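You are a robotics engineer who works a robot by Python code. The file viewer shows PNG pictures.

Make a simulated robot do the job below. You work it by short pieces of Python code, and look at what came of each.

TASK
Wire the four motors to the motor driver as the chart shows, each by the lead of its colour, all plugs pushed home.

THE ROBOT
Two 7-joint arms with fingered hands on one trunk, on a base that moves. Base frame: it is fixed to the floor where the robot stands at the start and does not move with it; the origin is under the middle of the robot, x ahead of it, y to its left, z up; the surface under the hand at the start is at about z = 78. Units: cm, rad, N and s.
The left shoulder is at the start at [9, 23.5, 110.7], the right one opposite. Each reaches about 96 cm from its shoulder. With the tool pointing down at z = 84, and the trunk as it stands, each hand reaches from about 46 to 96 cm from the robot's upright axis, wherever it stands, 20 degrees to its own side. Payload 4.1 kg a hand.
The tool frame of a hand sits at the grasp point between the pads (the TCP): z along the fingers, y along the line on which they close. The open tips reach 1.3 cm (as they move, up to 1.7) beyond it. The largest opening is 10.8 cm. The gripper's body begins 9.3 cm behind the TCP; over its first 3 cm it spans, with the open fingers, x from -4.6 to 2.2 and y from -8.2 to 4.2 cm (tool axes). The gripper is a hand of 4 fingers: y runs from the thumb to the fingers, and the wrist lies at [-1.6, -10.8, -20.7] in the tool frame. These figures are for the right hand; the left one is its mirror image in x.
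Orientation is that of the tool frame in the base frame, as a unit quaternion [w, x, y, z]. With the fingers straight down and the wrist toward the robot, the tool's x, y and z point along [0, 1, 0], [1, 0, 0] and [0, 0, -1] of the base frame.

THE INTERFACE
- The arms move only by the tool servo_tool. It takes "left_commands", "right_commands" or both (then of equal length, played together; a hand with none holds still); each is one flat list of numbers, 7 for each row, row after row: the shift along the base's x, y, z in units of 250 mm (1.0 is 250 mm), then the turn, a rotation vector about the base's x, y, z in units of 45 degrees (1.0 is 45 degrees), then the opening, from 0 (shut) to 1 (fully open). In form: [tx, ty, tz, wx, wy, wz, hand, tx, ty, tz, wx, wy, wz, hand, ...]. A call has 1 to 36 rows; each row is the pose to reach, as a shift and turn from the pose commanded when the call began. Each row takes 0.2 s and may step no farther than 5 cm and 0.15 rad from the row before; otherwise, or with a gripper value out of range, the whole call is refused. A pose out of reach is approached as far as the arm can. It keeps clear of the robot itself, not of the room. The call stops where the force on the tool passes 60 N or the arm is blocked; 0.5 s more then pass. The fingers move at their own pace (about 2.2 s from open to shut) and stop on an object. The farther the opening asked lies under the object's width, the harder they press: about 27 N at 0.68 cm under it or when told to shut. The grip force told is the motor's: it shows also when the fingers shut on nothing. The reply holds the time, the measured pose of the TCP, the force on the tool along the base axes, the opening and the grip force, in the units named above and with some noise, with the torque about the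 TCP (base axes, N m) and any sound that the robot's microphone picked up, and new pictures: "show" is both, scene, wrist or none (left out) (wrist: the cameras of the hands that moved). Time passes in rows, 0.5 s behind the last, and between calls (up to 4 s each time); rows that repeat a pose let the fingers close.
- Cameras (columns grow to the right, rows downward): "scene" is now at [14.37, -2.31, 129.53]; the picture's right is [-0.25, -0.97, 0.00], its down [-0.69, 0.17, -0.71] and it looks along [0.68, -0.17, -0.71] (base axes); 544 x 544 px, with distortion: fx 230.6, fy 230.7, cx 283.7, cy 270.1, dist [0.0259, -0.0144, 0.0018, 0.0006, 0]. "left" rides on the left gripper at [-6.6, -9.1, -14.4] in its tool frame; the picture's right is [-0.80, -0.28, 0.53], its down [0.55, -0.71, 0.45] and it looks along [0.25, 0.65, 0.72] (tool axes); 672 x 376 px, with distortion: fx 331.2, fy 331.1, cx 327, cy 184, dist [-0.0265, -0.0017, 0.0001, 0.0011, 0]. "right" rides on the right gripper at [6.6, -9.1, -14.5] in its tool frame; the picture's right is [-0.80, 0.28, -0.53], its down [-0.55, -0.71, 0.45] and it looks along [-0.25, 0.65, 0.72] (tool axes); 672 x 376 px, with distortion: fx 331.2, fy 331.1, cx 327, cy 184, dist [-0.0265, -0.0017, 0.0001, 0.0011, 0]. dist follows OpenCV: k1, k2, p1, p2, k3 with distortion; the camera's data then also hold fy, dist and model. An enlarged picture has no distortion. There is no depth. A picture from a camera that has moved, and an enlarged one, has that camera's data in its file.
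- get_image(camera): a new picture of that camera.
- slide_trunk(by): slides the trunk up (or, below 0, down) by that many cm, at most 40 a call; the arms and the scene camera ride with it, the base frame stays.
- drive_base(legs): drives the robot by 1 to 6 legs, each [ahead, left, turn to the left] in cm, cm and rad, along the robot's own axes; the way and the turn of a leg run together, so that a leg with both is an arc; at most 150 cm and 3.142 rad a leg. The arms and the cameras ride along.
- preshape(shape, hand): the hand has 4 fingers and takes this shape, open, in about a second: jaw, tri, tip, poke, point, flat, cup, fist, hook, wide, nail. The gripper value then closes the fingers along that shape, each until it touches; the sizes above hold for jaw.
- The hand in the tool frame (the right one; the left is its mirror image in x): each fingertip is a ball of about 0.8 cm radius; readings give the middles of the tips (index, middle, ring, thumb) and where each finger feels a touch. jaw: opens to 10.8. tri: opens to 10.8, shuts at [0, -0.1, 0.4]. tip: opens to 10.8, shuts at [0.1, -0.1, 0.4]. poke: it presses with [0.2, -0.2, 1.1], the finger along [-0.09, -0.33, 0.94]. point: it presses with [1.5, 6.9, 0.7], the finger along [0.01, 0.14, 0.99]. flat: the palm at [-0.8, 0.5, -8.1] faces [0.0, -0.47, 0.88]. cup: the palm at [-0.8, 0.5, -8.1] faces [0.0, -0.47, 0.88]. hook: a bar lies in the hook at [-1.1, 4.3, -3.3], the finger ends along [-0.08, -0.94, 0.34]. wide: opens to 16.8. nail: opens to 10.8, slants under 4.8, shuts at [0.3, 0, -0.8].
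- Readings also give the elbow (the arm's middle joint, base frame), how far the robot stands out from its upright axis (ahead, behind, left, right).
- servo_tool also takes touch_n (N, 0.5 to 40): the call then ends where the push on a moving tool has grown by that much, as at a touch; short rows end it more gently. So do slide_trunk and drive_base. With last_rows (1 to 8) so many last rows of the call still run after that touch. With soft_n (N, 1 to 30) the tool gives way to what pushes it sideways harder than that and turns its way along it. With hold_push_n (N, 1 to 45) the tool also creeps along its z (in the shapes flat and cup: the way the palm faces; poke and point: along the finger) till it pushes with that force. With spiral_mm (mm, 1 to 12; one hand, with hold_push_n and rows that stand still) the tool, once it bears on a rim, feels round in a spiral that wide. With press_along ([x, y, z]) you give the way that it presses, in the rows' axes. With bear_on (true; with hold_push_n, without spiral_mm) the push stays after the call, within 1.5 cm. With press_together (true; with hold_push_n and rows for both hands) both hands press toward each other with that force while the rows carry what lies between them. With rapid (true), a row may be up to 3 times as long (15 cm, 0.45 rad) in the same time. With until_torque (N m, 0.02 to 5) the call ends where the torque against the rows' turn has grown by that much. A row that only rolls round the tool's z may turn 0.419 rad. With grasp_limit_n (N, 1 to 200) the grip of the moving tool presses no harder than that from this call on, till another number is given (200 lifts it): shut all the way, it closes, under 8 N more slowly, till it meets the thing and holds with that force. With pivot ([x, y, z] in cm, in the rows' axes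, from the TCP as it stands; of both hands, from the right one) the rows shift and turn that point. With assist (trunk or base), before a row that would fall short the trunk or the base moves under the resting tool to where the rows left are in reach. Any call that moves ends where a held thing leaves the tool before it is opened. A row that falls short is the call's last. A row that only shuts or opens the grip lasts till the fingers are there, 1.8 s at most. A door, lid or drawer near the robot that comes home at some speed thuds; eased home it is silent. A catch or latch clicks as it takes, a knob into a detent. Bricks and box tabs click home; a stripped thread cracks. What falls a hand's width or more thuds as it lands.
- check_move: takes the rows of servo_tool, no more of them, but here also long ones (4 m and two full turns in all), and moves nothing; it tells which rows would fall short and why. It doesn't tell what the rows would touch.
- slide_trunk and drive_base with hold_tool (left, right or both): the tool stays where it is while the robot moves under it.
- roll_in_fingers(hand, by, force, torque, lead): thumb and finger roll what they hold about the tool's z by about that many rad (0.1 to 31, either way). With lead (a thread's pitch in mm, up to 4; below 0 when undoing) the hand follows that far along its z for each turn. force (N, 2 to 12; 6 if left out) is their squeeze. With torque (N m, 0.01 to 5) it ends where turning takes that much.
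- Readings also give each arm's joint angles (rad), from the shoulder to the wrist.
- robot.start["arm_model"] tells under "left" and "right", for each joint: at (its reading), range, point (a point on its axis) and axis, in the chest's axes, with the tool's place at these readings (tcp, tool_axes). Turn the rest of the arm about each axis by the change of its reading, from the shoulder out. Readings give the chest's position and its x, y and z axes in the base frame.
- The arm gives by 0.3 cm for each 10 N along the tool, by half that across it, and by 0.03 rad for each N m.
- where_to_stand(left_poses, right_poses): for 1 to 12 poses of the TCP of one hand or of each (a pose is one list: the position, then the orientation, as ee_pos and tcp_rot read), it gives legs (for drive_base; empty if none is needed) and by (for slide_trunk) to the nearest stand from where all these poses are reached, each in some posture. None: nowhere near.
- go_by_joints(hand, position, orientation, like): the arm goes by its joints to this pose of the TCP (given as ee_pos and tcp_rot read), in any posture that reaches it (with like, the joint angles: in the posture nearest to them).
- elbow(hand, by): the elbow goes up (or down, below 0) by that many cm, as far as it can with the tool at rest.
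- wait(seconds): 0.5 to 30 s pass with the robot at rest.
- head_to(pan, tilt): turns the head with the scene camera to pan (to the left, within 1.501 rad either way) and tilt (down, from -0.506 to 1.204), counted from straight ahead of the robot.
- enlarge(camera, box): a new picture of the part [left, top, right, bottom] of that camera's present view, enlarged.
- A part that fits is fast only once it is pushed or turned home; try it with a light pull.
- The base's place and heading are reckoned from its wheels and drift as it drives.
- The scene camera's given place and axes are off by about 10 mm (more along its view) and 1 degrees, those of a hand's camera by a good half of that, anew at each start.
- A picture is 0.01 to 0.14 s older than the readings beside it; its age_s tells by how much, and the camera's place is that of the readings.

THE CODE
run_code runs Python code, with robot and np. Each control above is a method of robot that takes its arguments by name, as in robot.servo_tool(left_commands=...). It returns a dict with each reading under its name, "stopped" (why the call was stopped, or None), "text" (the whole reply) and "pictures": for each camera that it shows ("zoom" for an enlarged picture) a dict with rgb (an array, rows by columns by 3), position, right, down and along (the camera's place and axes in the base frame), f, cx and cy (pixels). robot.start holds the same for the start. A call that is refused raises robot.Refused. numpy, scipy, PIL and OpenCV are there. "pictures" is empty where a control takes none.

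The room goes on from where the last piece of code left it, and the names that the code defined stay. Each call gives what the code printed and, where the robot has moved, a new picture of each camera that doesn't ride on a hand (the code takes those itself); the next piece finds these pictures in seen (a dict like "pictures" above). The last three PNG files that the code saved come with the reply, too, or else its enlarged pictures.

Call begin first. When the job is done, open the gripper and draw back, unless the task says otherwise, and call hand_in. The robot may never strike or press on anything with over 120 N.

Request:
begin()

```text
The code runs in /workdir/runs/start0.
t: 0.0
left_ee_pos: [63.03, 22.87, 105.05]
left_tcp_rot: [-0.001, 0.707, 0.707, -0.001]
left_ft_force: [0.0, -0.2, -0.4]
left_ft_torque: [0.01, -0.01, -0.03]
left_gripper_width: 10.75
left_grip_force: 0.2
left_shape: jaw
left_fingertips: [[-0.95, 6.19, 0.41], [1.01, 6.18, 0.36], [2.81, 6.2, 0.01], [0.68, -6.1, 0.2]]
left_joint angles: [1.199, 1.108, -0.712, 2.147, 1.14, -1.684, 1.159]
left_elbow: [36.2, 50.79, 110.74]
right_ee_pos: [57.03, -38.53, 111.04]
right_tcp_rot: [-0.001, 0.707, 0.707, 0.0]
right_ft_force: [0.3, 0.1, -0.1]
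right_ft_torque: [0.02, 0.04, 0.03]
right_gripper_width: 10.79
right_grip_force: 0.1
right_shape: jaw
right_fingertips: [[0.85, 6.12, 0.38], [-0.95, 6.21, 0.4], [-2.76, 6.18, 0.02], [-0.68, -6.12, 0.2]]
right_joint angles: [-0.197, 2.374, 0.342, 2.059, 1.854, -0.757, 0.792]
right_elbow: [13.39, -49.76, 136.61]
trunk travel left (down, up): [-60.0, 34.0]
robot x, y, heading: [-0.07, -0.2, -0.002]
stands out: [71.3, 28.9, 58.6, 58.5]
chest position: [0.35, -0.14, 109.33]
chest axes: [[1.0, 0.0, -0.0035], [0.0, 1.0, 0.0003], [0.0035, -0.0003, 1.0]]
head pan, tilt: [-0.25, 0.784]
at 0 s; pictures: scene
```

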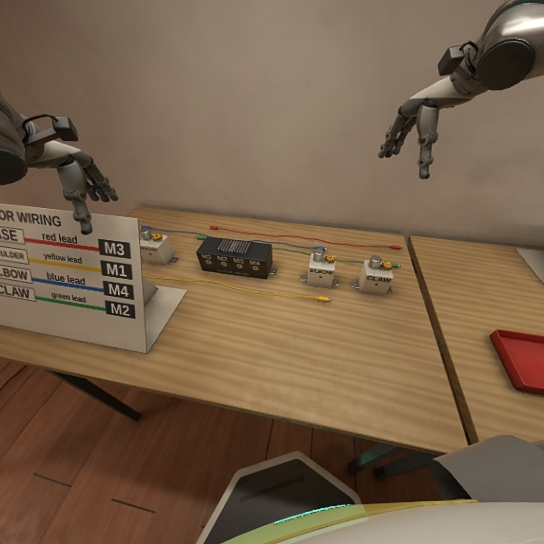

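```python
print(robot.start.keys())
print(robot.start['arm_model'])
from PIL import Image
def save(p,name):
    Image.fromarray(p['rgb']).save(name)
r=robot.enlarge(camera='scene',box=[0,180,180,360]); save(r['pictures']['zoom'],'a.png')
print(r['text'])
r=robot.enlarge(camera='scene',box=[130,190,290,350]); save(r['pictures']['zoom'],'b.png')
r=robot.enlarge(camera='scene',box=[270,190,430,350]); save(r['pictures']['zoom'],'c.png')
print({k:v for k,v in r['pictures']['zoom'].items() if k!='rgb'})
```

```text
dict_keys(['stopped', 'text', 't', 'left_ee_pos', 'left_tcp_rot', 'left_ft_force', 'left_ft_torque', 'left_gripper_width', 'left_grip_force', 'left_shape', 'left_fingertips', 'left_joint angles', 'left_elbow', 'right_ee_pos', 'right_tcp_rot', 'right_ft_force', 'right_ft_torque', 'right_gripper_width', 'right_grip_force', 'right_shape', 'right_fingertips', 'right_joint angles', 'right_elbow', 'trunk travel left (down, up)', 'robot x, y, heading', 'stands out', 'chest position', 'chest axes', 'head pan, tilt', 'pictures', 'arm_model'])
{'left': {'at': [1.19852, 1.10794, -0.71192, 2.14641, 1.13935, -1.68354, 1.15838], 'range': [[-1.15192, 2.96706], [-0.40143, 2.56563], [-2.56563, 2.56563], [0.03491, 2.51327], [-2.86234, 2.86234], [-2.00713, 2.00713], [-3.00197, 3.00197]], 'point': [[6.62, 16.6, 0.05], [8.64, 23.55, 1.37], [16.04, 32.33, 1.09], [35.55, 50.98, 1.63], [41.1, 42.37, 5.72], [51.42, 24.55, 16.78], [54.76, 24.55, 12.4]], 'axis': [[0.001, -0.9554, -0.2952], [0.3606, -0.275, 0.8913], [-0.6438, -0.7648, 0.0245], [0.2754, -0.2615, -0.9251], [-0.2483, 0.9103, -0.3313], [-0.7284, -0.4009, -0.5556], [-0.6066, 0.0002, 0.795]], 'slides': [False, False, False, False, False, False, False], 'tcp': [62.37, 22.93, -3.85], 'tool_axes': [[0.0, 1.0, -0.0003], [1.0, 0.0, 0.006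], [0.006, -0.0003, -1.0]]}, 'right': {'at': [-0.19775, 2.37382, 0.34139, 2.05862, 1.85406, -0.75695, 0.79203], 'range': [[-1.15192, 2.96706], [-0.40143, 2.56563], [-2.56563, 2.56563], [0.03491, 2.51327], [-2.86234, 2.86234], [-2.00713, 2.00713], [-3.00197, 3.00197]], 'point': [[6.62, -16.53, 0.06], [6.19, -23.88, 0.1], [7.25, -31.89, 8.27], [12.82, -49.99, 27.49], [23.23, -46.48, 26.53], [45.42, -40.07, 22.92], [48.75, -40.06, 18.54]], 'axis': [[-0.001, -0.9552, 0.2958], [-0.9811, 0.0581, 0.1843], [0.0923, -0.6971, 0.711], [-0.1685, 0.6928, 0.7011], [0.8236, 0.4897, -0.286], [0.567, -0.7019, 0.4312], [0.6059, 0.0008, -0.7956]], 'slides': [False, False, False, False, False, False, False], 'tcp': [56.34, -38.43, 2.28], 'tool_axes': [[-0.0011, 1.0, 0.0001], [1.0, 0.0011, 0.0051], [0.0051, 0.0001, -1.0]]}}
3.01 times; it has an f, cx and cy of its own
{'position': array([ 14.37,  -2.31, 129.53]), 'right': array([-2.474e-01, -9.689e-01,  6.000e-04]), 'down': array([-0.6868,  0.175 , -0.7055]), 'along': array([ 0.6835, -0.1749, -0.7087]), 'f': 786.4, 'cx': 48.1, 'cy': 272.9, 'age_s': 0.109}
at 0 s; pictures: a.png, b.png, c.png
```

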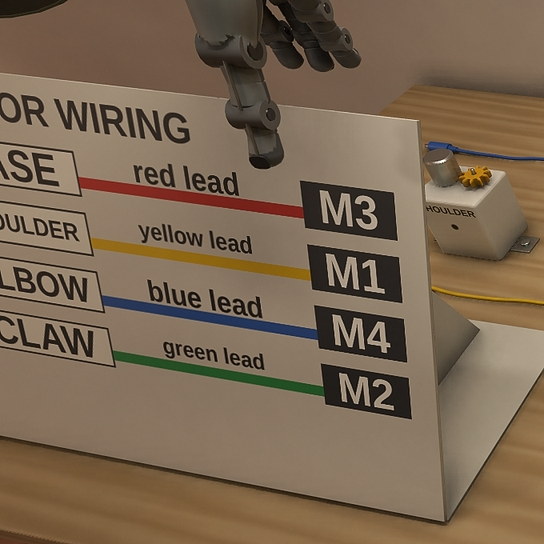

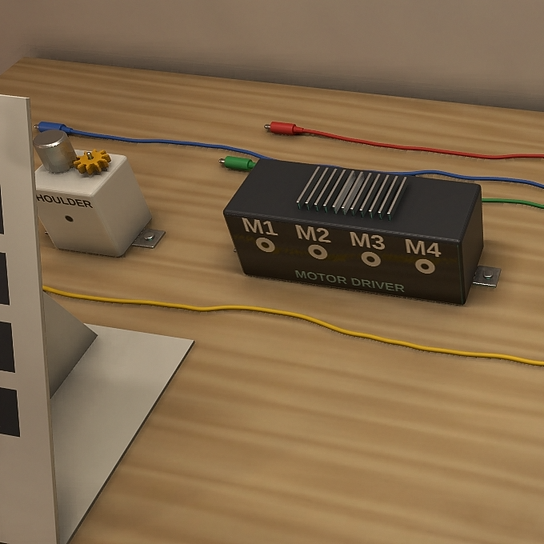

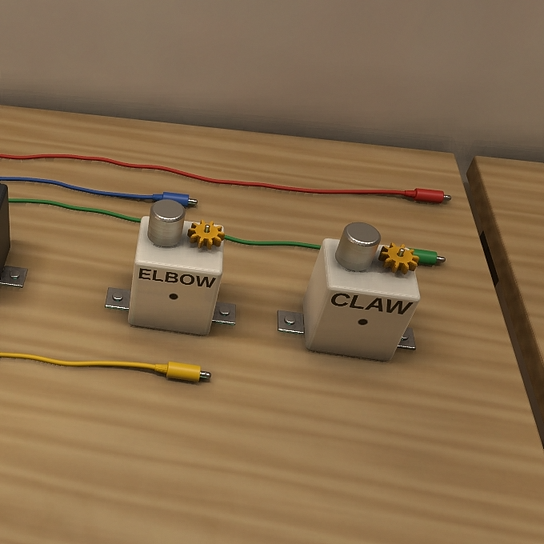

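```python
import cv2
from scipy.spatial.transform import Rotation as Rot
np.set_printoptions(precision=3,suppress=True,linewidth=160)
def meta(p): return {k:v for k,v in p.items() if k!='rgb'}
r=robot.get_image(camera='left'); pl=r['pictures']['left']; save(pl,'a.png'); print(meta(pl))
r=robot.get_image(camera='right'); pr=r['pictures']['right']; save(pr,'b.png'); print(meta(pr))
r=robot.head_to(pan=0.2,tilt=0.7); print(r['text']); print(meta(r['pictures']['scene']))
```

```text
{'position': array([ 53.97,  16.23, 119.58]), 'right': array([-0.282, -0.798, -0.533]), 'down': array([-0.706,  0.549, -0.447]), 'along': array([ 0.649,  0.25 , -0.718]), 'f': 331.2, 'cx': 327.0, 'cy': 184.0, 'fy': 331.1, 'dist': array([-0.026, -0.002,  0.   ,  0.001,  0.   ]), 'model': 'radial', 'age_s': 0.081}
{'position': array([ 48.04, -31.84, 125.66]), 'right': array([ 0.285, -0.799,  0.53 ]), 'down': array([-0.706, -0.549, -0.447]), 'along': array([ 0.648, -0.247, -0.72 ]), 'f': 331.2, 'cx': 327.0, 'cy': 184.0, 'fy': 331.1, 'dist': array([-0.026, -0.002,  0.   ,  0.001,  0.   ]), 'model': 'radial', 'age_s': 0.086}
t: 1.3
left_ee_pos: [63.05, 22.86, 105.07]
left_tcp_rot: [-0.001, 0.707, 0.707, -0.001]
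left_ft_force: [-0.4, 0.2, -0.7]
left_ft_torque: [0.04, 0.02, 0.01]
left_gripper_width: 10.75
left_grip_force: 0.1
left_shape: jaw
left_fingertips: [[-0.95, 6.19, 0.41], [1.01, 6.18, 0.36], [2.81, 6.2, 0.01], [0.68, -6.1, 0.2]]
left_joint angles: [1.199, 1.107, -0.712, 2.145, 1.14, -1.684, 1.157]
left_elbow: [35.97, 50.81, 110.7]
right_ee_pos: [57.02, -38.53, 111.04]
right_tcp_rot: [-0.002, 0.707, 0.707, 0.0]
right_ft_force: [-0.1, 0.5, -0.9]
right_ft_torque: [-0.01, 0.01, 0.01]
right_gripper_width: 10.79
right_grip_force: 0.1
right_shape: jaw
right_fingertips: [[0.85, 6.12, 0.38], [-0.95, 6.21, 0.4], [-2.76, 6.18, 0.02], [-0.68, -6.12, 0.2]]
right_joint angles: [-0.199, 2.374, 0.342, 2.058, 1.855, -0.757, 0.791]
right_elbow: [13.39, -49.76, 136.61]
trunk travel left (down, up): [-60.0, 34.0]
robot x, y, heading: [-0.07, -0.2, -0.002]
stands out: [71.3, 28.9, 58.6, 58.5]
chest position: [0.35, -0.14, 109.33]
chest axes: [[1.0, 0.0, -0.0034], [0.0, 1.0, 0.0003], [0.0034, -0.0003, 1.0]]
head pan, tilt: [0.201, 0.7]
{'position': array([ 14.9 ,   1.88, 130.32]), 'right': array([ 0.199, -0.98 , -0.001]), 'down': array([-0.634, -0.128, -0.763]), 'along': array([ 0.747,  0.152, -0.647]), 'f': 230.6, 'cx': 283.7, 'cy': 270.1, 'fy': 230.7, 'dist': array([ 0.026, -0.014,  0.002,  0.001,  0.   ]), 'model': 'radial', 'age_s': 0.11}
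at 1 s; pictures: scene, a.png, b.png
```

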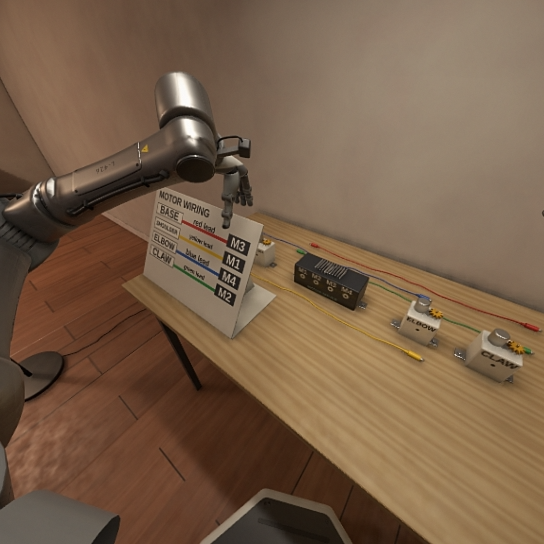

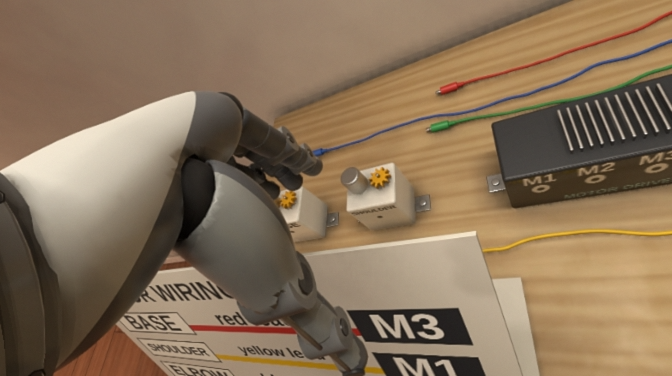

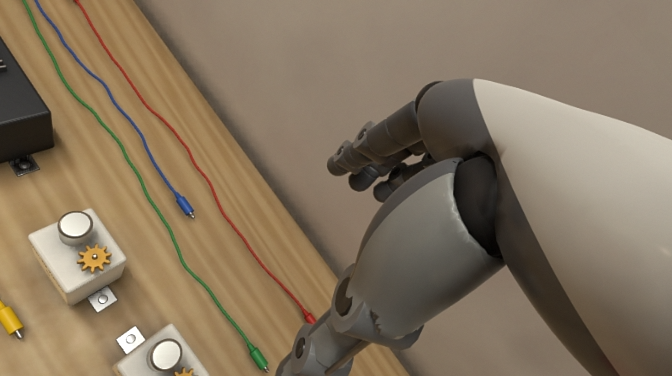

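```python
def K(p): return np.array([[p['f'],0,p['cx']],[0,p.get('fy',p['f']),p['cy']],[0,0,1.]])
def Rm(p):
    M=np.array([p['right'],p['down'],p['along']],float)
    u,s,vt=np.linalg.svd(M); return u@vt
def D(p): return np.array(p['dist'],float) if 'dist' in p else np.zeros(5)
def ray(p,u,v):
    xy=cv2.undistortPoints(np.array([[[u,v]]],float),K(p),D(p))[0,0]
    d=Rm(p).T@np.array([xy[0],xy[1],1.]); return np.array(p['position'],float),d/np.linalg.norm(d)
def onz(p,u,v,z=78):
    o,d=ray(p,u,v); return o+d*(z-o[2])/d[2]
def proj(p,X):
    X=np.atleast_2d(np.array(X,float)); c=(X-np.array(p['position']))@Rm(p).T
    x=c[:,0]/c[:,2]; y=c[:,1]/c[:,2]; k1,k2,p1,p2,k3=D(p); r2=x*x+y*y
    s=1+k1*r2+k2*r2*r2+k3*r2**3
    xd=x*s+2*p1*x*y+p2*(r2+2*x*x); yd=y*s+p1*(r2+2*y*y)+2*p2*x*y
    uv=np.stack([p['f']*xd+p['cx'],p.get('fy',p['f'])*yd+p['cy']],1)
    uv[(c[:,2]<=0)|(r2>3.2)]=-1e4
    return uv
def tri(obs):
    A=np.zeros((3,3));b=np.zeros(3);rs=[]
    for p,u,v in obs:
        o,d=ray(p,u,v); M=np.eye(3)-np.outer(d,d); A+=M;b+=M@o; rs.append((o,M))
    X=np.linalg.solve(A,b); return X,[float(np.linalg.norm(M@(X-o))) for o,M in rs]
def ortho(p,z=78,xr=(30,110),yr=(-60,70),s=8,grid=10):
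    xs=np.arange(xr[1],xr[0],-1/s); ys=np.arange(yr[1],yr[0],-1/s)
    Y,X=np.meshgrid(ys,xs); P=np.stack([X.ravel(),Y.ravel(),np.full(X.size,z)],1)
    uv=proj(p,P).astype(np.float32)
    im=cv2.remap(p['rgb'],uv[:,0].reshape(X.shape),uv[:,1].reshape(X.shape),cv2.INTER_CUBIC)
    im=np.ascontiguousarray(im)
    if grid:
        ov=im.copy()
        for x in np.arange(np.ceil(xr[0]/grid)*grid,xr[1],grid):
            v=int(round((xr[1]-x)*s)); cv2.line(ov,(0,v),(im.shape[1],v),(0,255,255),1); cv2.putText(im,'%g'%x,(2,v-2),0,0.45,(255,255,255),1);cv2.putText(ov,'%g'%x,(2,v-2),0,0.45,(255,255,255),1)
        for y in np.arange(np.ceil(yr[0]/grid)*grid,yr[1],grid):
            u=int(round((yr[1]-y)*s)); cv2.line(ov,(u,0),(u,im.shape[0]),(0,255,255),1); cv2.putText(im,'%g'%y,(u+2,12),0,0.45,(255,255,255),1);cv2.putText(ov,'%g'%y,(u+2,12),0,0.45,(255,255,255),1)
        im=cv2.addWeighted(im,0.7,ov,0.3,0)
    return im
def sv(im,n): Image.fromarray(im).save(n)
ps1=seen['scene']; ps0=robot.start['pictures']['scene']
sv(ortho(ps0),'a.png'); sv(ortho(ps1),'b.png'); sv(ortho(pl),'c.png')
```

```text
at 1 s; pictures: a.png, b.png, c.png
```

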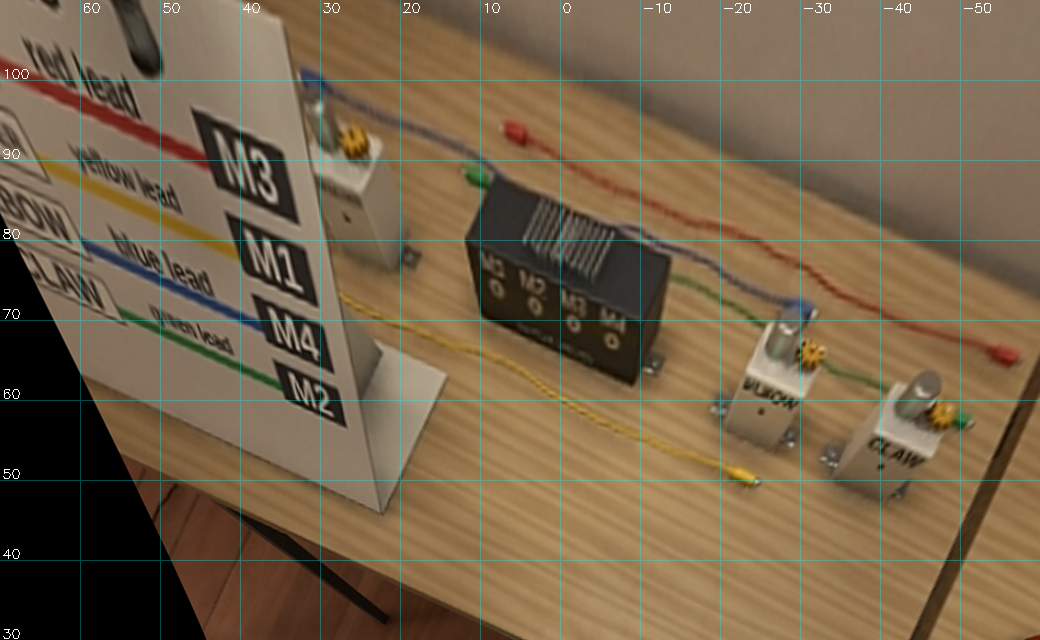

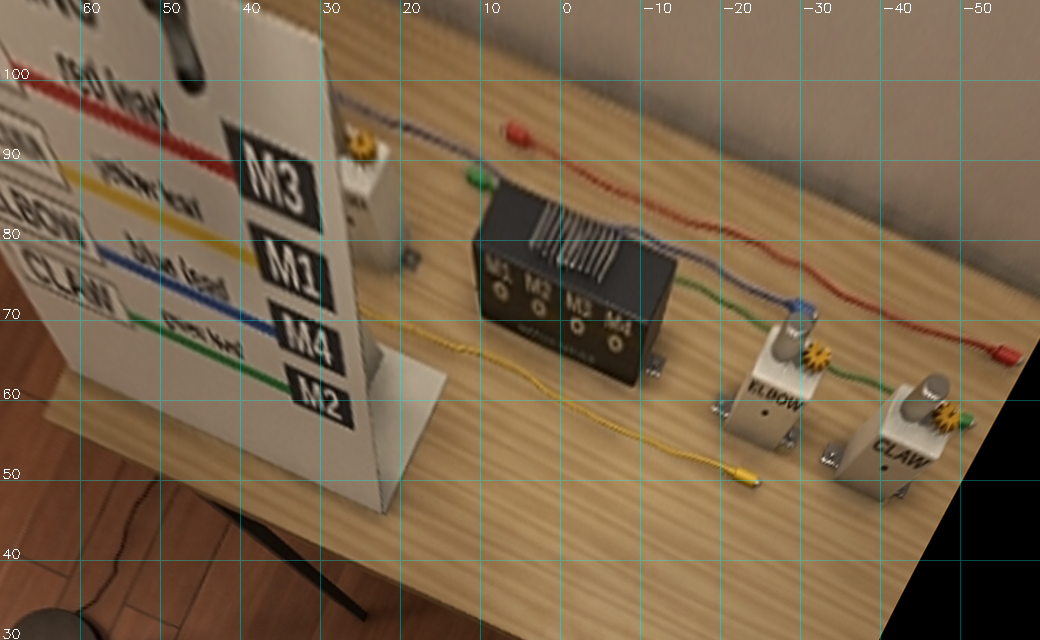

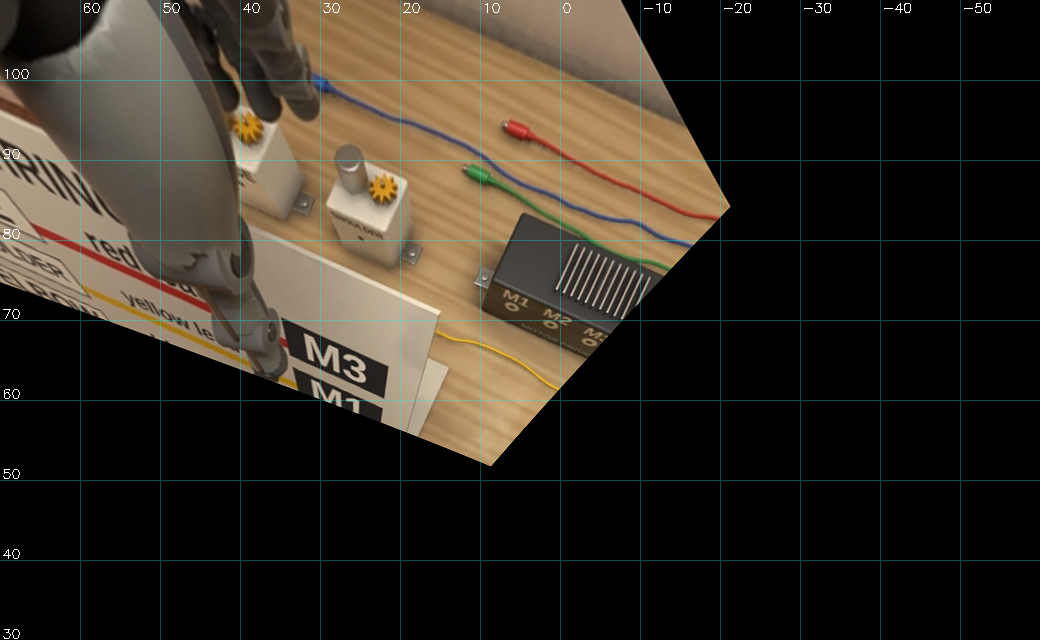

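```python
print(tri([(ps0,137,218),(ps1,262,221),(pl,476,232)]))
r=robot.slide_trunk(by=18)
def brief(r,h=None):
    print('stopped:',r['stopped'],'t',r.get('t'))
    for hh in (['left','right'] if h is None else [h]):
        print(hh,'pos',r[hh+'_ee_pos'],'rot',r[hh+'_tcp_rot'],'F',r[hh+'_ft_force'],'T',r[hh+'_ft_torque'],'w',r[hh+'_gripper_width'],'g',r[hh+'_grip_force'])
    known=('t:','left_','right_','trunk travel','robot x','stands out','chest','head pan')
    for l in r['text'].split('\n'):
        if not l.startswith(known) or 'touch' in l or 'mean' in l: print('  >>',l)
brief(r)
r=robot.head_to(pan=0.0,tilt=0.9); ps2=r['pictures']['scene']
r=robot.get_image(camera='left'); pl2=r['pictures']['left']; save(pl2,'a.png')
r=robot.get_image(camera='right'); pr2=r['pictures']['right']; save(pr2,'b.png')
```

```text
(array([ 59.998,  15.923, 104.676]), [0.3495402158206785, 0.34920188253042234, 0.150821482763437])
stopped: None t 4.1
left pos [63.18, 22.86, 122.99] rot [-0.001, 0.707, 0.707, -0.001] F [0.7, 0.2, -0.1] T [0.01, 0.01, 0.02] w 10.75 g 0.1
right pos [57.25, -38.56, 129.1] rot [-0.001, 0.707, 0.707, 0.0] F [-0.1, -0.3, 0.1] T [0.01, -0.04, -0.04] w 10.79 g 0.0
at 5 s; pictures: scene, a.png, b.png
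```

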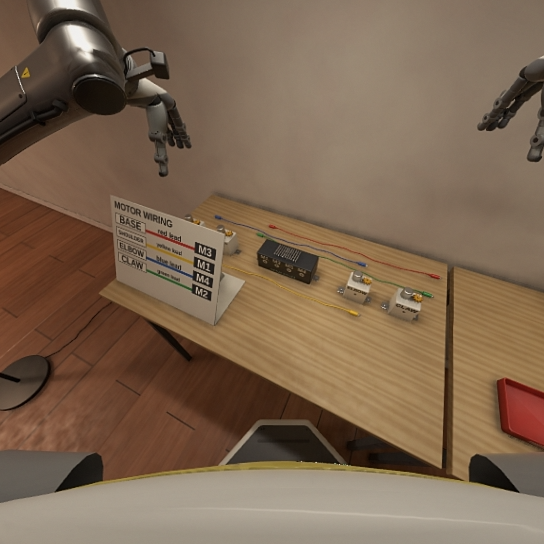

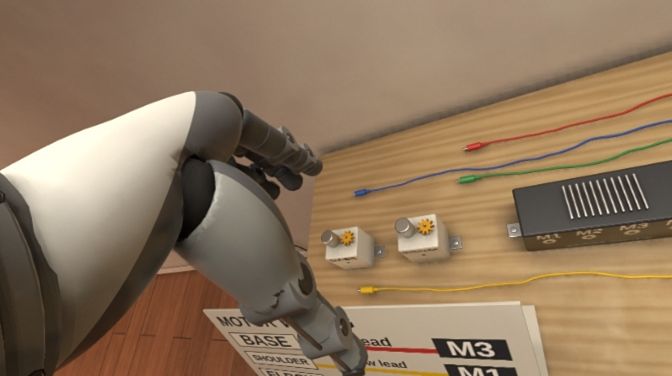

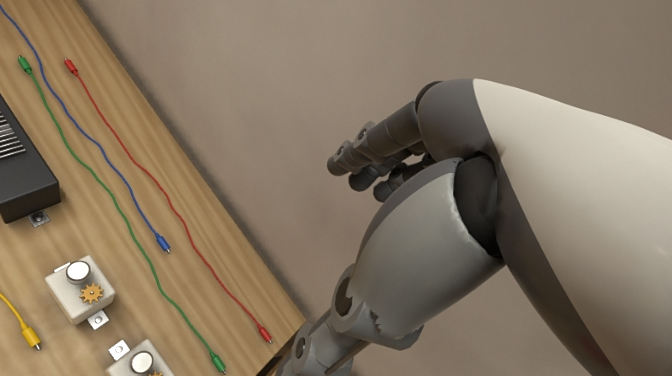

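```python
TH=-0.415
ea=np.array([np.cos(TH),np.sin(TH),0]); el=np.array([-np.sin(TH),np.cos(TH),0]); ez=np.array([0,0,1.])
TM=np.array([ea,el,ez])  # base->table
def T(X): return np.array(X,float)@TM.T
def B(X): return np.array(X,float)@TM
print('left leg foot',T(onz(ps0,138,416,0)),T(onz(ps1,200,388,0)),T(onz(ps2,190,358,0)))
print('right leg foot',T(onz(ps0,352,468,0)),T(onz(ps0,378,472,0)))
print('base front', tri([(ps0,298,451),(ps2,307,420)]), tri([(ps0,236,471),(ps2,255,420)]))
print('table edge',T(onz(ps2,99,293)),T(onz(ps2,443,470)),T(onz(ps2,449,266)),T(onz(ps2,213,192)))
print('lamp',T(onz(ps2,20,380,2)))
r=robot.enlarge(camera='scene',box=[100,300,440,540]); save(r['pictures']['zoom'],'a.png')
r=robot.preshape(shape='tip',hand='right'); print(r['right_fingertips'])
r=robot.preshape(shape='nail',hand='left'); print(r['left_fingertips'])
r=robot.get_image(camera='left'); save(r['pictures']['left'],'b.png')
r=robot.get_image(camera='right'); save(r['pictures']['right'],'c.png')
```

```text
left leg foot [31.898 77.941  0.   ] [31.494 76.673  0.   ] [31.786 77.435  0.   ]
right leg foot [ 29.379 -23.19    0.   ] [ 29.894 -33.914   0.   ]
base front (array([ 26.321, -10.778,  20.122]), [0.15141704475841053, 0.15141704475841292]) (array([29.321, 16.03 , -8.449]), [0.3527801173508881, 0.3527801173508847])
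table edge [27.092 82.199 78.   ] [ 24.744 -27.89   78.   ] [ 89.428 -29.146  78.   ] [94.312 81.326 78.   ]
lamp [-18.188 158.815   2.   ]
[[0.02, 6.14, 0.33], [-1.02, -0.31, -4.38], [-2.73, -0.83, -5.69], [-0.68, -6.12, 0.2]]
[[-0.03, 6.03, 0.28], [1.01, -0.41, -4.55], [2.77, -0.68, -5.73], [0.68, -6.1, 0.2]]
at 8 s; pictures: scene, a.png, b.png, c.png
```

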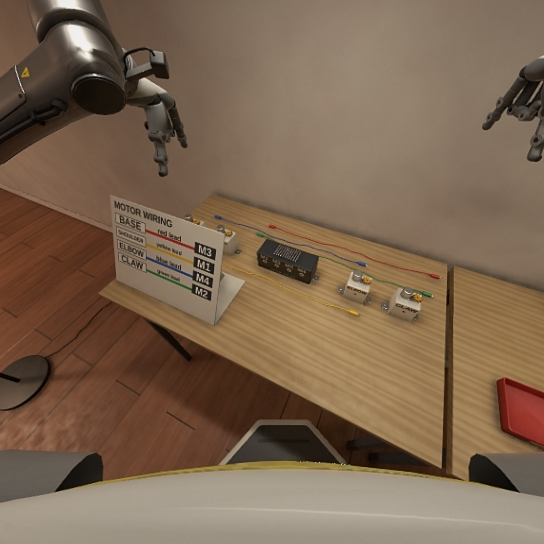

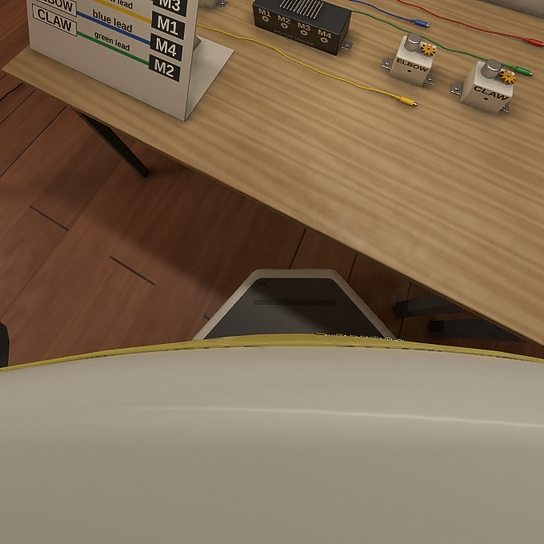

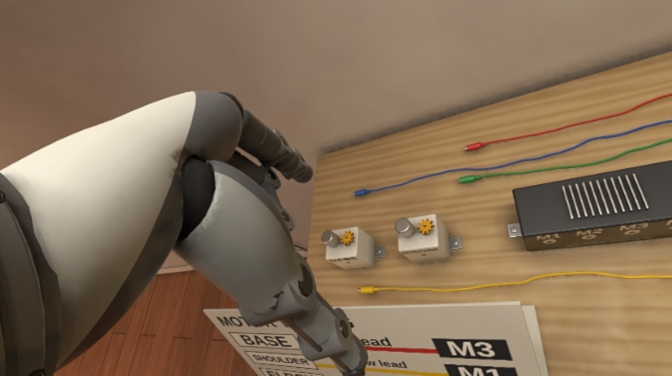

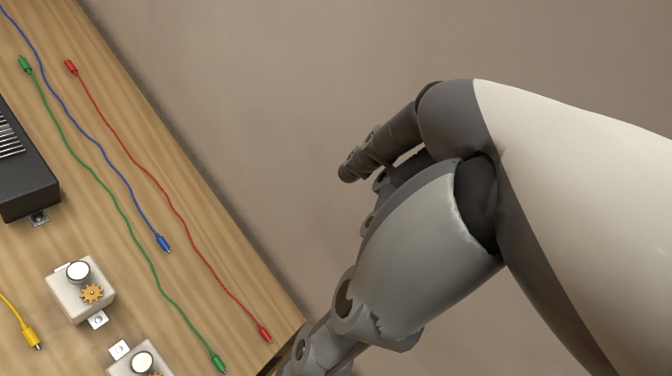

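```python
r=robot.drive_base(legs=[[0,0,-0.413],[0,27,0]]); brief(r); print(r['robot x, y, heading'])
r=robot.head_to(pan=0.0,tilt=0.85); ps3=r['pictures']['scene']
r=robot.get_image(camera='left'); pl3=r['pictures']['left']; save(pl3,'a.png')
r=robot.get_image(camera='right'); pr3=r['pictures']['right']; save(pr3,'b.png')
```

```text
stopped: None t 13.2
left pos [77.47, 20.93, 123.0] rot [-0.002, 0.836, 0.549, 0.001] F [0.0, 0.4, 0.8] T [0.04, -0.01, 0.02] w 10.15 g 0.0
right pos [47.72, -33.2, 129.11] rot [-0.003, 0.834, 0.551, 0.0] F [-0.3, -0.7, 0.4] T [0.04, 0.02, 0.04] w 10.16 g 0.0
[10.49, 25.06, -0.408]
at 15 s; pictures: scene, a.png, b.png
```

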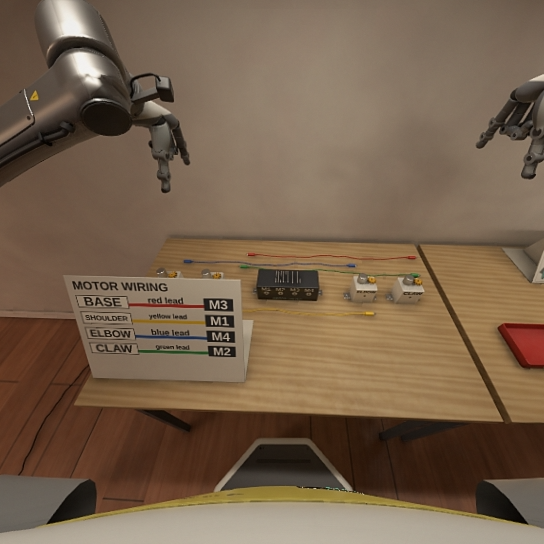

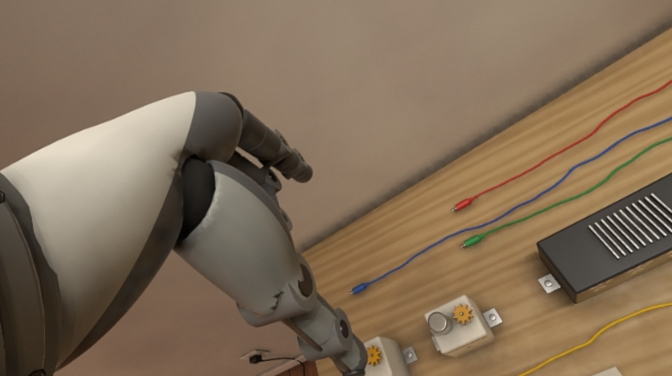

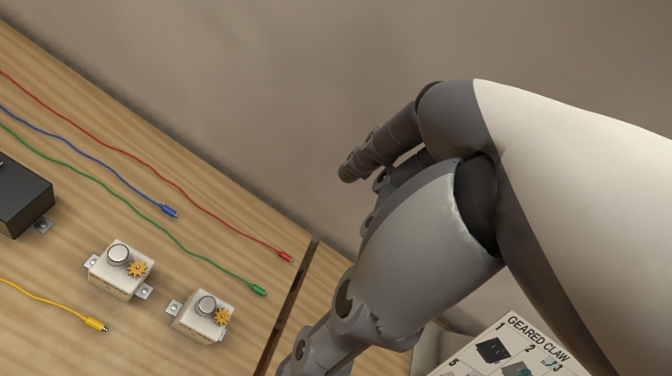

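```python
S={'r':r}
GR={'left':1.0,'right':1.0}
R0=np.array([[0,1,0],[1,0,0],[0,0,-1.]]).T
def Rz(d): return Rot.from_euler('z',d,degrees=True).as_matrix()
def Ry(d): return Rot.from_euler('y',d,degrees=True).as_matrix()
def Rx(d): return Rot.from_euler('x',d,degrees=True).as_matrix()
def q2R(q): return Rot.from_quat([q[1],q[2],q[3],q[0]]).as_matrix()
def R2q(R):
    q=Rot.from_matrix(R).as_quat(); return [float(q[3]),float(q[0]),float(q[1]),float(q[2])]
def upd(r):
    if 'left_ee_pos' in r: S['r']=r
    return r
def pose(h,r=None):
    r=r or S['r']; return T(r[h+'_ee_pos']),TM@q2R(r[h+'_tcp_rot'])
def rep(r,h=None):
    print('stopped:',r['stopped'],'t',r.get('t'))
    for hh in (['left','right'] if h is None else [h]):
        p,R=pose(hh,r)
        print(' ',hh,'P',p.round(2),'ypr',Rot.from_matrix(R@R0.T).as_euler('ZYX',degrees=True).round(1),'F',T(r[hh+'_ft_force']).round(1),'Tq',T(r[hh+'_ft_torque']).round(2),'w',r[hh+'_gripper_width'],'g',r[hh+'_grip_force'],'elb',T(r[hh+'_elbow']).round(0))
    known=('t:','left_','right_','trunk travel','robot x','stands out','chest','head pan')
    for l in r['text'].split('\n'):
        if not l.startswith(known) or 'touch' in l or 'mean' in l: print('  >>',l)
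def mkrows(h,wps,step=3.0,astep=0.12,g=None,hold=0):
    p0,Ra=pose(h); rows=[]; pc,Rc=p0,Ra
    g=GR[h] if g is None else g
    for p,R in wps:
        p=pc if p is None else np.array(p,float); R=Rc if R is None else R
        rv=Rot.from_matrix(R@Rc.T).as_rotvec()
        n=max(1,int(np.ceil(max(np.linalg.norm(p-pc)/step,np.linalg.norm(rv)/astep))))
        for i in range(1,n+1):
            pi=pc+(p-pc)*i/n; Ri=Rot.from_rotvec(rv*i/n).as_matrix()@Rc
            rows.append(list(B(pi-p0)/25)+list(B(Rot.from_matrix(Ri@Ra.T).as_rotvec())/(np.pi/4))+[g])
        pc,Rc=p,R
    rows+= [rows[-1]]*hold
    return rows
def flat(rows): return [float(x) for rw in rows for x in rw]
def go(h,p=None,R=None,g=None,step=3.0,astep=0.12,hold=0,quiet=False,via=(),**kw):
    rows=mkrows(h,list(via)+[(p,R)],step,astep,g,hold)
    assert len(rows)<=36,len(rows)
    if g is not None: GR[h]=g
    r=upd(robot.servo_tool(**{h+'_commands':flat(rows)},**kw))
    if not quiet or r['stopped']: rep(r,h)
    return r
def rel(h,d=(0,0,0),rot=None,**kw):
    p,R=pose(h); return go(h,p+np.array(d,float),R if rot is None else rot@R,**kw)
def chk(h,p,R,via=()):
    rows=mkrows(h,list(via)+[(p,R)],8,0.3)
    r=robot.check_move(**{h+'_commands':flat(rows)}); print(r['text']); return r
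def pic(c,name=None):
    p=robot.get_image(camera=c)['pictures'][c]
    if name: save(p,name)
    return p
def zoom(c,box,name=None):
    p=robot.enlarge(camera=c,box=[int(round(b)) for b in box])['pictures']['zoom']
    if name: save(p,name)
    return p
def zoomat(c,X,half,name=None,p=None):
    p=p or pic(c); u,v=proj(p,B(X))[0]; H,W=p['rgb'].shape[:2]
    hw=half*W/H; u=min(max(u,hw),W-hw); v=min(max(v,half),H-half)
    return zoom(c,[u-hw,v-half,u+hw,v+half],name)
rep(S['r'])
chk('right',[48,18,105],Rz(90)@R0)
```

```text
stopped: None t None
Traceback (most recent call last):
  File "code7", line 61, in <module>
    rep(S['r'])
    ~~~^^^^^^^^
  File "code7", line 18, in rep
    p,R=pose(hh,r)
        ~~~~^^^^^^
  File "code7", line 14, in pose
    r=r or S['r']; return T(r[h+'_ee_pos']),TM@q2R(r[h+'_tcp_rot'])
                            ~^^^^^^^^^^^^^
KeyError: 'left_ee_pos'
at 15 s; pictures: none, as the robot has not moved
```

```python
r=upd(robot.wait(seconds=0.5)); rep(r)
chk('right',[48,18,108],Rz(90)@R0)
```

```text
stopped: None t 17.9
  left P [ 62.43  50.42 122.94] ypr [0.5 0.1 0.1] F [ 0.5 -0.1 -0.2] Tq [-0.04  0.01  0.01] w 10.15 g 0.1 elb [ 35.  78. 129.]
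  right P [ 57.16 -10.88 129.1 ] ypr [0.7 0.2 0.1] F [-0.4 -0.6  0. ] Tq [-0.02 -0.03  0.03] w 10.16 g 0.0 elb [ 13. -23. 155.]
  >> left_mean force: [-0.07, -0.15, -0.01]
  >> right_mean force: [-0.08, 0.09, 0.08]
right hand would fall short: row 6 (row 6: joint 1, 2 at its end (1 is at the shoulder); short by 3.2 cm and 0.14 rad; another posture of the arm reaches the last pose; with assist the robot looks for a place from which the rows are in reach)
right fingertips at the last pose, as now bent (base frame): [[53.4, 2.8, 107.8], [51.7, -3.6, 113.1], [53.0, -4.5, 114.1], [49.1, -8.7, 107.9]]
at 18 s; pictures: scene
```

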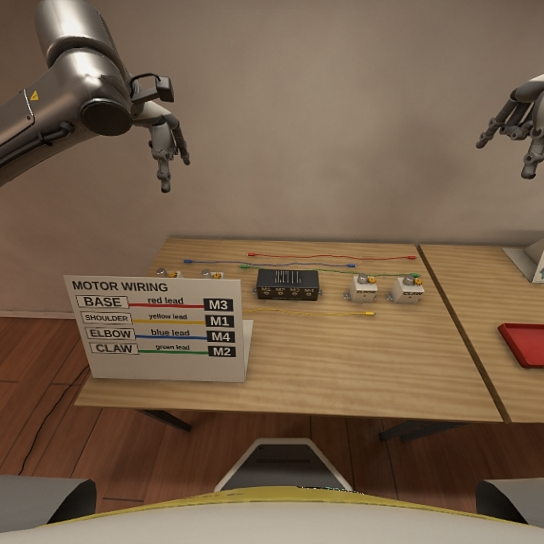

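```python
AM=robot.start['arm_model']
from scipy.optimize import least_squares
def fk(h,q):
    m=AM[h]; R=np.eye(3); t=np.zeros(3); pts=[]; ax=[]
    for i in range(7):
        a=np.array(m['axis'][i],float); a/=np.linalg.norm(a); pt=np.array(m['point'][i],float)
        pts.append(R@pt+t); ax.append(R@a)
        Ri=Rot.from_rotvec(a*(q[i]-m['at'][i])).as_matrix()
        t=t+R@(pt-Ri@pt); R=R@Ri
    return R@np.array(m['tcp'])+t, R@np.array(m['tool_axes']).T, np.array(pts), np.array(ax)
def chest(r=None):
    r=r or S['r']; return T(r['chest position']), TM@np.array(r['chest axes']).T
def fkT(h,q,ch=None):
    c,C=ch or chest(); p,R,pts,ax=fk(h,q); return C@p+c, C@R, pts@C.T+c
for h in ['left','right']:
    p,R,pts=fkT(h,S['r'][h+'_joint angles']); print(p,pose(h)[0],Rot.from_matrix(R@pose(h)[1].T).as_rotvec()); print(pts)
def ik(h,p,R,q0,ch=None,it=60):
    c,C=ch or chest(); pc=C.T@(np.array(p,float)-c); Rc=C.T@R
    rg=np.array(AM[h]['range']); q=np.clip(np.array(q0,float),rg[:,0],rg[:,1])
    for k in range(it):
        pp,RR,pts,ax=fk(h,q)
        e=np.r_[(pc-pp)/30,Rot.from_matrix(Rc@RR.T).as_rotvec()]
        if np.linalg.norm(e)<1e-3: return q
        J=np.vstack([np.cross(ax,pp-pts).T/30,ax.T])
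        dq=J.T@np.linalg.solve(J@J.T+1e-3*np.eye(6),e); dq*=min(1,0.5/np.abs(dq).max())
        q=np.clip(q+dq,rg[:,0],rg[:,1])
    return None
def margin(h,q):
    rg=np.array(AM[h]['range']); return float(np.min(np.minimum(q-rg[:,0],rg[:,1]-q)))
def sols(h,p,R,ch=None,n=40,seed=0):
    rng=np.random.default_rng(seed); rg=np.array(AM[h]['range']); out=[]
    for i in range(n):
        q=ik(h,p,R,rng.uniform(rg[:,0],rg[:,1]),ch,40)
        if q is not None: out.append(q)
    return sorted(out,key=lambda q:-margin(h,q))
print(chest())
for q in sols('right',[48,18,108],Rz(90)@R0)[:12]: print(q,round(margin('right',q),2),fkT('right',q)[2][3])
```

```text
[ 62.136  50.512 123.126] [ 62.43   50.421 122.94 ] [-0.001 -0.003 -0.002]
[[  6.499  43.691 127.242]
 [  8.463  50.659 128.555]
 [ 15.781  59.507 128.242]
 [ 35.122  78.336 128.699]
 [ 40.759  69.777 132.778]
 [ 51.275  52.054 143.81 ]
 [ 54.594  52.078 139.413]]
[ 56.683 -10.943 129.315] [ 57.158 -10.878 129.1  ] [-0.001 -0.005 -0.003]
[[  6.785  10.561 127.243]
 [  6.42    3.207 127.281]
 [  7.569  -4.811 135.432]
 [ 13.343 -22.902 154.601]
 [ 23.721 -19.301 153.631]
 [ 45.851 -12.697 149.992]
 [ 49.165 -12.655 145.6  ]]
(array([  0.022,  27.034, 127.21 ]), array([[ 1.   , -0.009,  0.003],
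       [ 0.009,  1.   , -0.   ],
       [-0.003,  0.   ,  1.   ]]))
[ 0.829  0.781 -0.507  1.898 -1.571  1.502  2.617] 0.38 [ 36.043 -18.298 112.325]
[ 0.826  0.777 -0.501  1.898 -1.575  1.508  2.617] 0.38 [ 36.035 -18.197 112.173]
[ 2.152  1.022 -2.177  2.243  2.481 -0.292 -0.785] 0.27 [ 35.252 -13.363 151.912]
[ 2.025  1.082 -2.348  2.07  -0.273  0.367  1.701] 0.22 [ 35.791 -16.73  147.891]
[ 0.778  0.763 -0.464  2.303  1.53  -1.546 -0.152] 0.21 [ 35.064 -18.269 110.682]
[ 0.988  1.021 -0.785  2.313  1.627 -1.189 -0.154] 0.2 [ 35.366 -23.178 121.021]
[ 2.083  1.053 -2.433  2.105 -0.095  0.332  1.533] 0.13 [ 35.663 -15.553 149.365]
[ 2.319  0.814 -2.421  2.056 -2.862 -0.37  -1.643] 0.0 [ 35.318  -5.333 156.439]
[ 2.231  0.943 -2.264  2.173  2.862 -0.291 -1.127] 0.0 [ 35.287 -10.252 154.076]
[ 0.662  0.37  -0.173  2.293  1.383 -2.007 -0.2  ] 0.0 [ 34.215  -6.823 101.316]
[ 0.691  0.358 -0.072  1.902 -1.89   2.007  2.531] 0.0 [ 35.124  -6.408 102.074]
[ 0.662  0.37  -0.173  2.293  1.383 -2.007 -0.2  ] 0.0 [ 34.215  -6.822 101.315]
at 18 s; pictures: none, as the robot has not moved
```

```python
def gj(h,p,R,like=None):
    kw={} if like is None else {'like':[float(x) for x in like]}
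    r=upd(robot.go_by_joints(hand=h,position=[float(x) for x in B(p)],orientation=R2q(TM.T@R),**kw)); rep(r,h); print('  q',r[h+'_joint angles']); return r
for q in sols('right',[50,0,108],R0)[:12]: print(q,round(margin('right',q),2),fkT('right',q)[2][3])
print(S['r']['right_joint angles'])
```

```text
[ 0.84   1.404 -0.64   2.26  -2.05   1.374 -2.08 ] 0.25 [ 24.549 -31.463 127.525]
[ 0.91   1.437 -0.734  2.262 -2.041  1.329 -2.051] 0.25 [ 24.524 -31.466 129.263]
[ 2.315 -0.171  2.495  2.255 -1.067 -1.088 -1.729] 0.07 [ 35.699  25.97  146.95 ]
[-0.706  2.501  0.308  2.455  0.542 -0.636  2.063] 0.06 [ 23.075 -20.848 151.816]
[ 2.341 -0.126  2.537  2.254 -1.069 -1.043 -1.765] 0.03 [ 35.583  24.878 148.487]
[-0.699  2.566  0.539  2.155 -1.949  0.559 -1.611] 0.0 [ 24.281 -18.299 153.284]
[ 0.48   0.735  0.119  2.284 -2.374  2.007 -2.613] 0.0 [ 26.814 -20.917 104.431]
[-1.152  2.287  0.879  2.464  0.734 -0.906  1.731] 0.0 [ 22.118 -27.218 143.659]
[-0.197, 2.372, 0.342, 2.058, 1.855, -0.759, 0.791]
at 18 s; pictures: none, as the robot has not moved
```

```python
q=ik('right',[54,5,108],Rz(60)@R0,[0.9,1.2,-0.7,2.1,1.4,-1.3,0.3]); print(q,fkT('right',q)[2][3])
r=gj('right',[54,5,108],Rz(60)@R0,q)
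r=go('right',g=0.15,hold=1)
print(r['right_fingertips'])
p=pic('right','a.png')
zoomat('scene',[54,2,115],60,'b.png')
```

```text
[ 0.767  1.256 -0.614  2.266  1.487 -1.118  0.065] [ 26.854 -29.819 122.254]
stopped: None t 22.9
  right P [ 54.05   5.12 107.86] ypr [59.9  0.1  0.2] F [ 1.1 -0.4  0.1] Tq [-0.    0.01  0.01] w 10.16 g 0.1 elb [ 26. -30. 122.]
  q [0.754, 1.25, -0.597, 2.274, 1.482, -1.131, 0.072]
stopped: None t 26.0
  right P [ 53.95   4.9  107.89] ypr [59.9  0.1  0.1] F [-0.1  0.1 -0.5] Tq [ 0.02  0.01 -0.04] w 1.76 g 0.1 elb [ 26. -30. 122.]
  >> left_mean force: [0.2, -0.2, 0.09]
  >> right_mean force: [-0.16, 0.18, 0.04]
  >> right joints allow a turn about the tool's z of: [2.443, -3.316]
[[0.14, 1.59, 0.43], [-0.98, -0.38, -5.2], [-2.6, -0.69, -6.02], [0.03, -1.72, 0.29]]
at 27 s; pictures: scene, a.png, b.png
```

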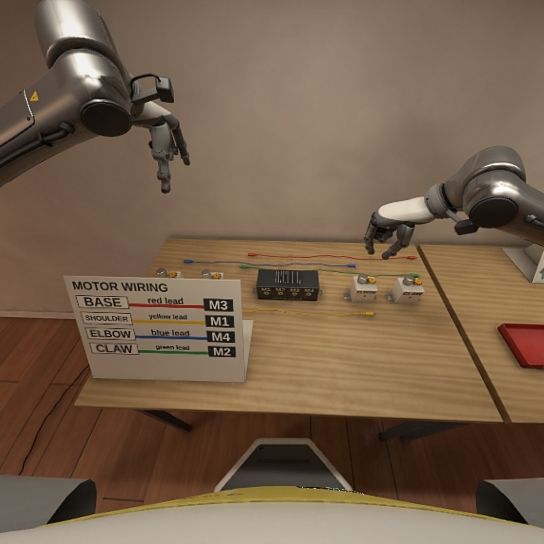

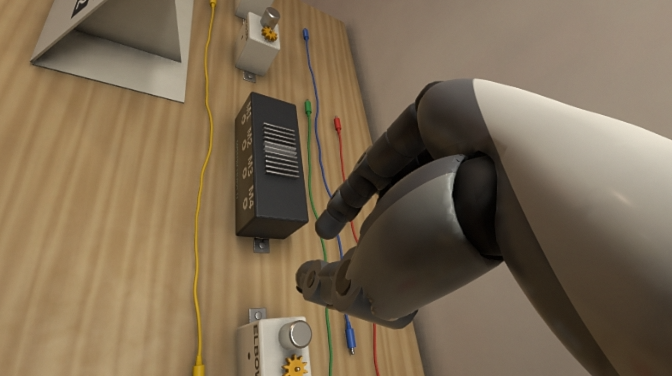

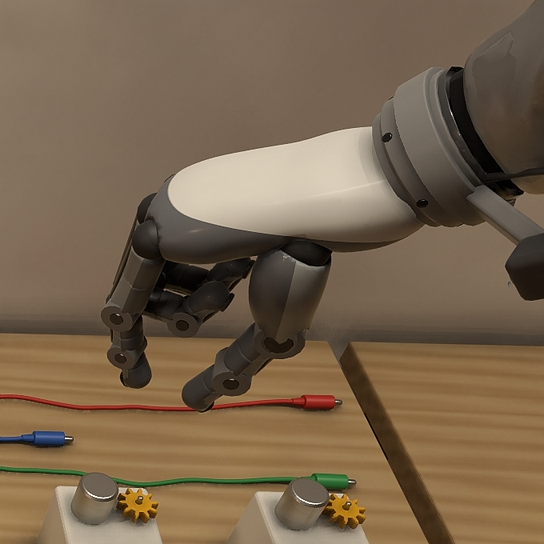

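```python
r=go('right',[54,-4,95],Rz(20)@R0,g=0.4,hold=1)
p=pic('right','a.png'); pA=p
zA=zoomat('right',[55.3,-0.5,78.7],35,'b.png',p)
zB=zoomat('scene',[60,27,82],30,'c.png')
```

```text
stopped: None t 30.6
  right P [53.96 -4.05 95.  ] ypr [20.4  0.2  0.2] F [ 0.3  0.  -0.2] Tq [ 0.02 -0.01  0.  ] w 4.26 g 0.0 elb [ 18. -32. 115.]
  >> right joints allow a turn about the tool's z of: [1.92, -3.84]
at 32 s; pictures: scene, a.png, b.png, c.png
```

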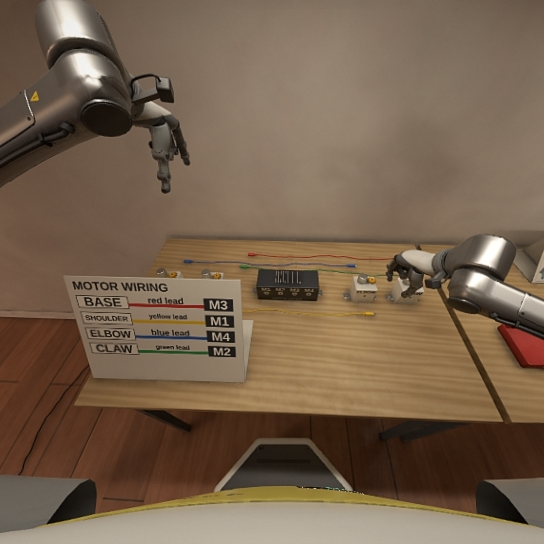

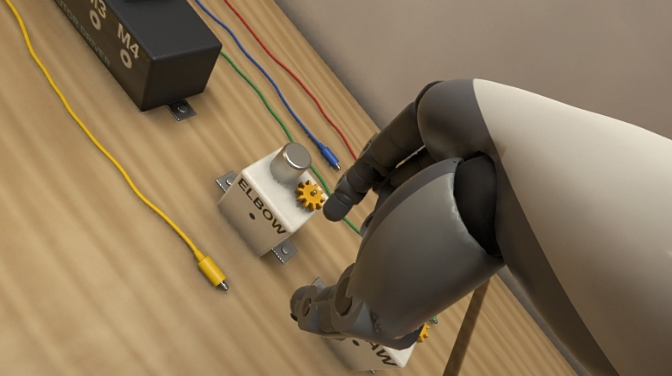

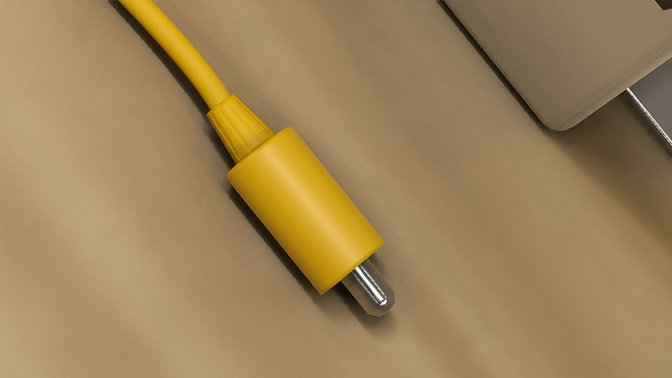

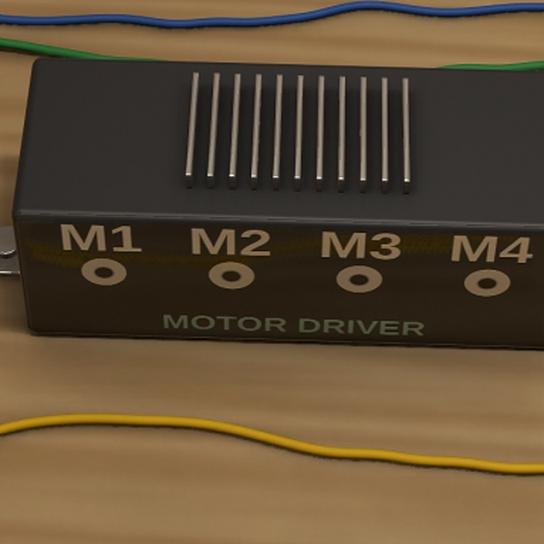

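```python
f=lambda u,v,z=78.7: T(onz(zA,u,v,z))
a,b,c=f(258,151),f(352,268),f(386,312); print(a,b,c,np.linalg.norm(a-b),np.linalg.norm(b-c),np.linalg.norm(f(227,175)-f(290,127)),np.linalg.norm(f(343,281)-f(370,260)), np.linalg.norm(f(219,104)-a))
r=go('right',[52,10,95],Rz(20)@R0,hold=1)
pB=pic('right','a.png')
zC=zoomat('right',[60,27,82],70,'b.png',pB)
r=go('right',[50,-10,97],Rz(0)@R0,hold=1)
pC=pic('right','c.png')
```

```text
[54.719  0.906 78.7  ] [54.609 -1.67  78.7  ] [54.551 -2.622 78.7  ] 2.5790309463666263 0.9530805792973456 1.3309943454836821 0.5748973619113383 1.0503798151575832
stopped: None t 36.0
  right P [52.11 10.2  95.25] ypr [19.5  0.   0. ] F [0.4 0.5 0.7] Tq [-0.02 -0.01  0.03] w 4.25 g 0.0 elb [ 26. -23. 107.]
  >> right joints allow a turn about the tool's z of: [0.698, -4.363]
stopped: None t 38.9
  right P [49.95 -9.94 96.65] ypr [ 0.3 -0.  -0.2] F [-0.9 -0.9 -0.2] Tq [0.01 0.02 0.  ] w 4.25 g 0.1 elb [ 12. -33. 116.]
  >> right joints allow a turn about the tool's z of: [1.745, -4.189]
at 39 s; pictures: scene, a.png, b.png, c.png
```

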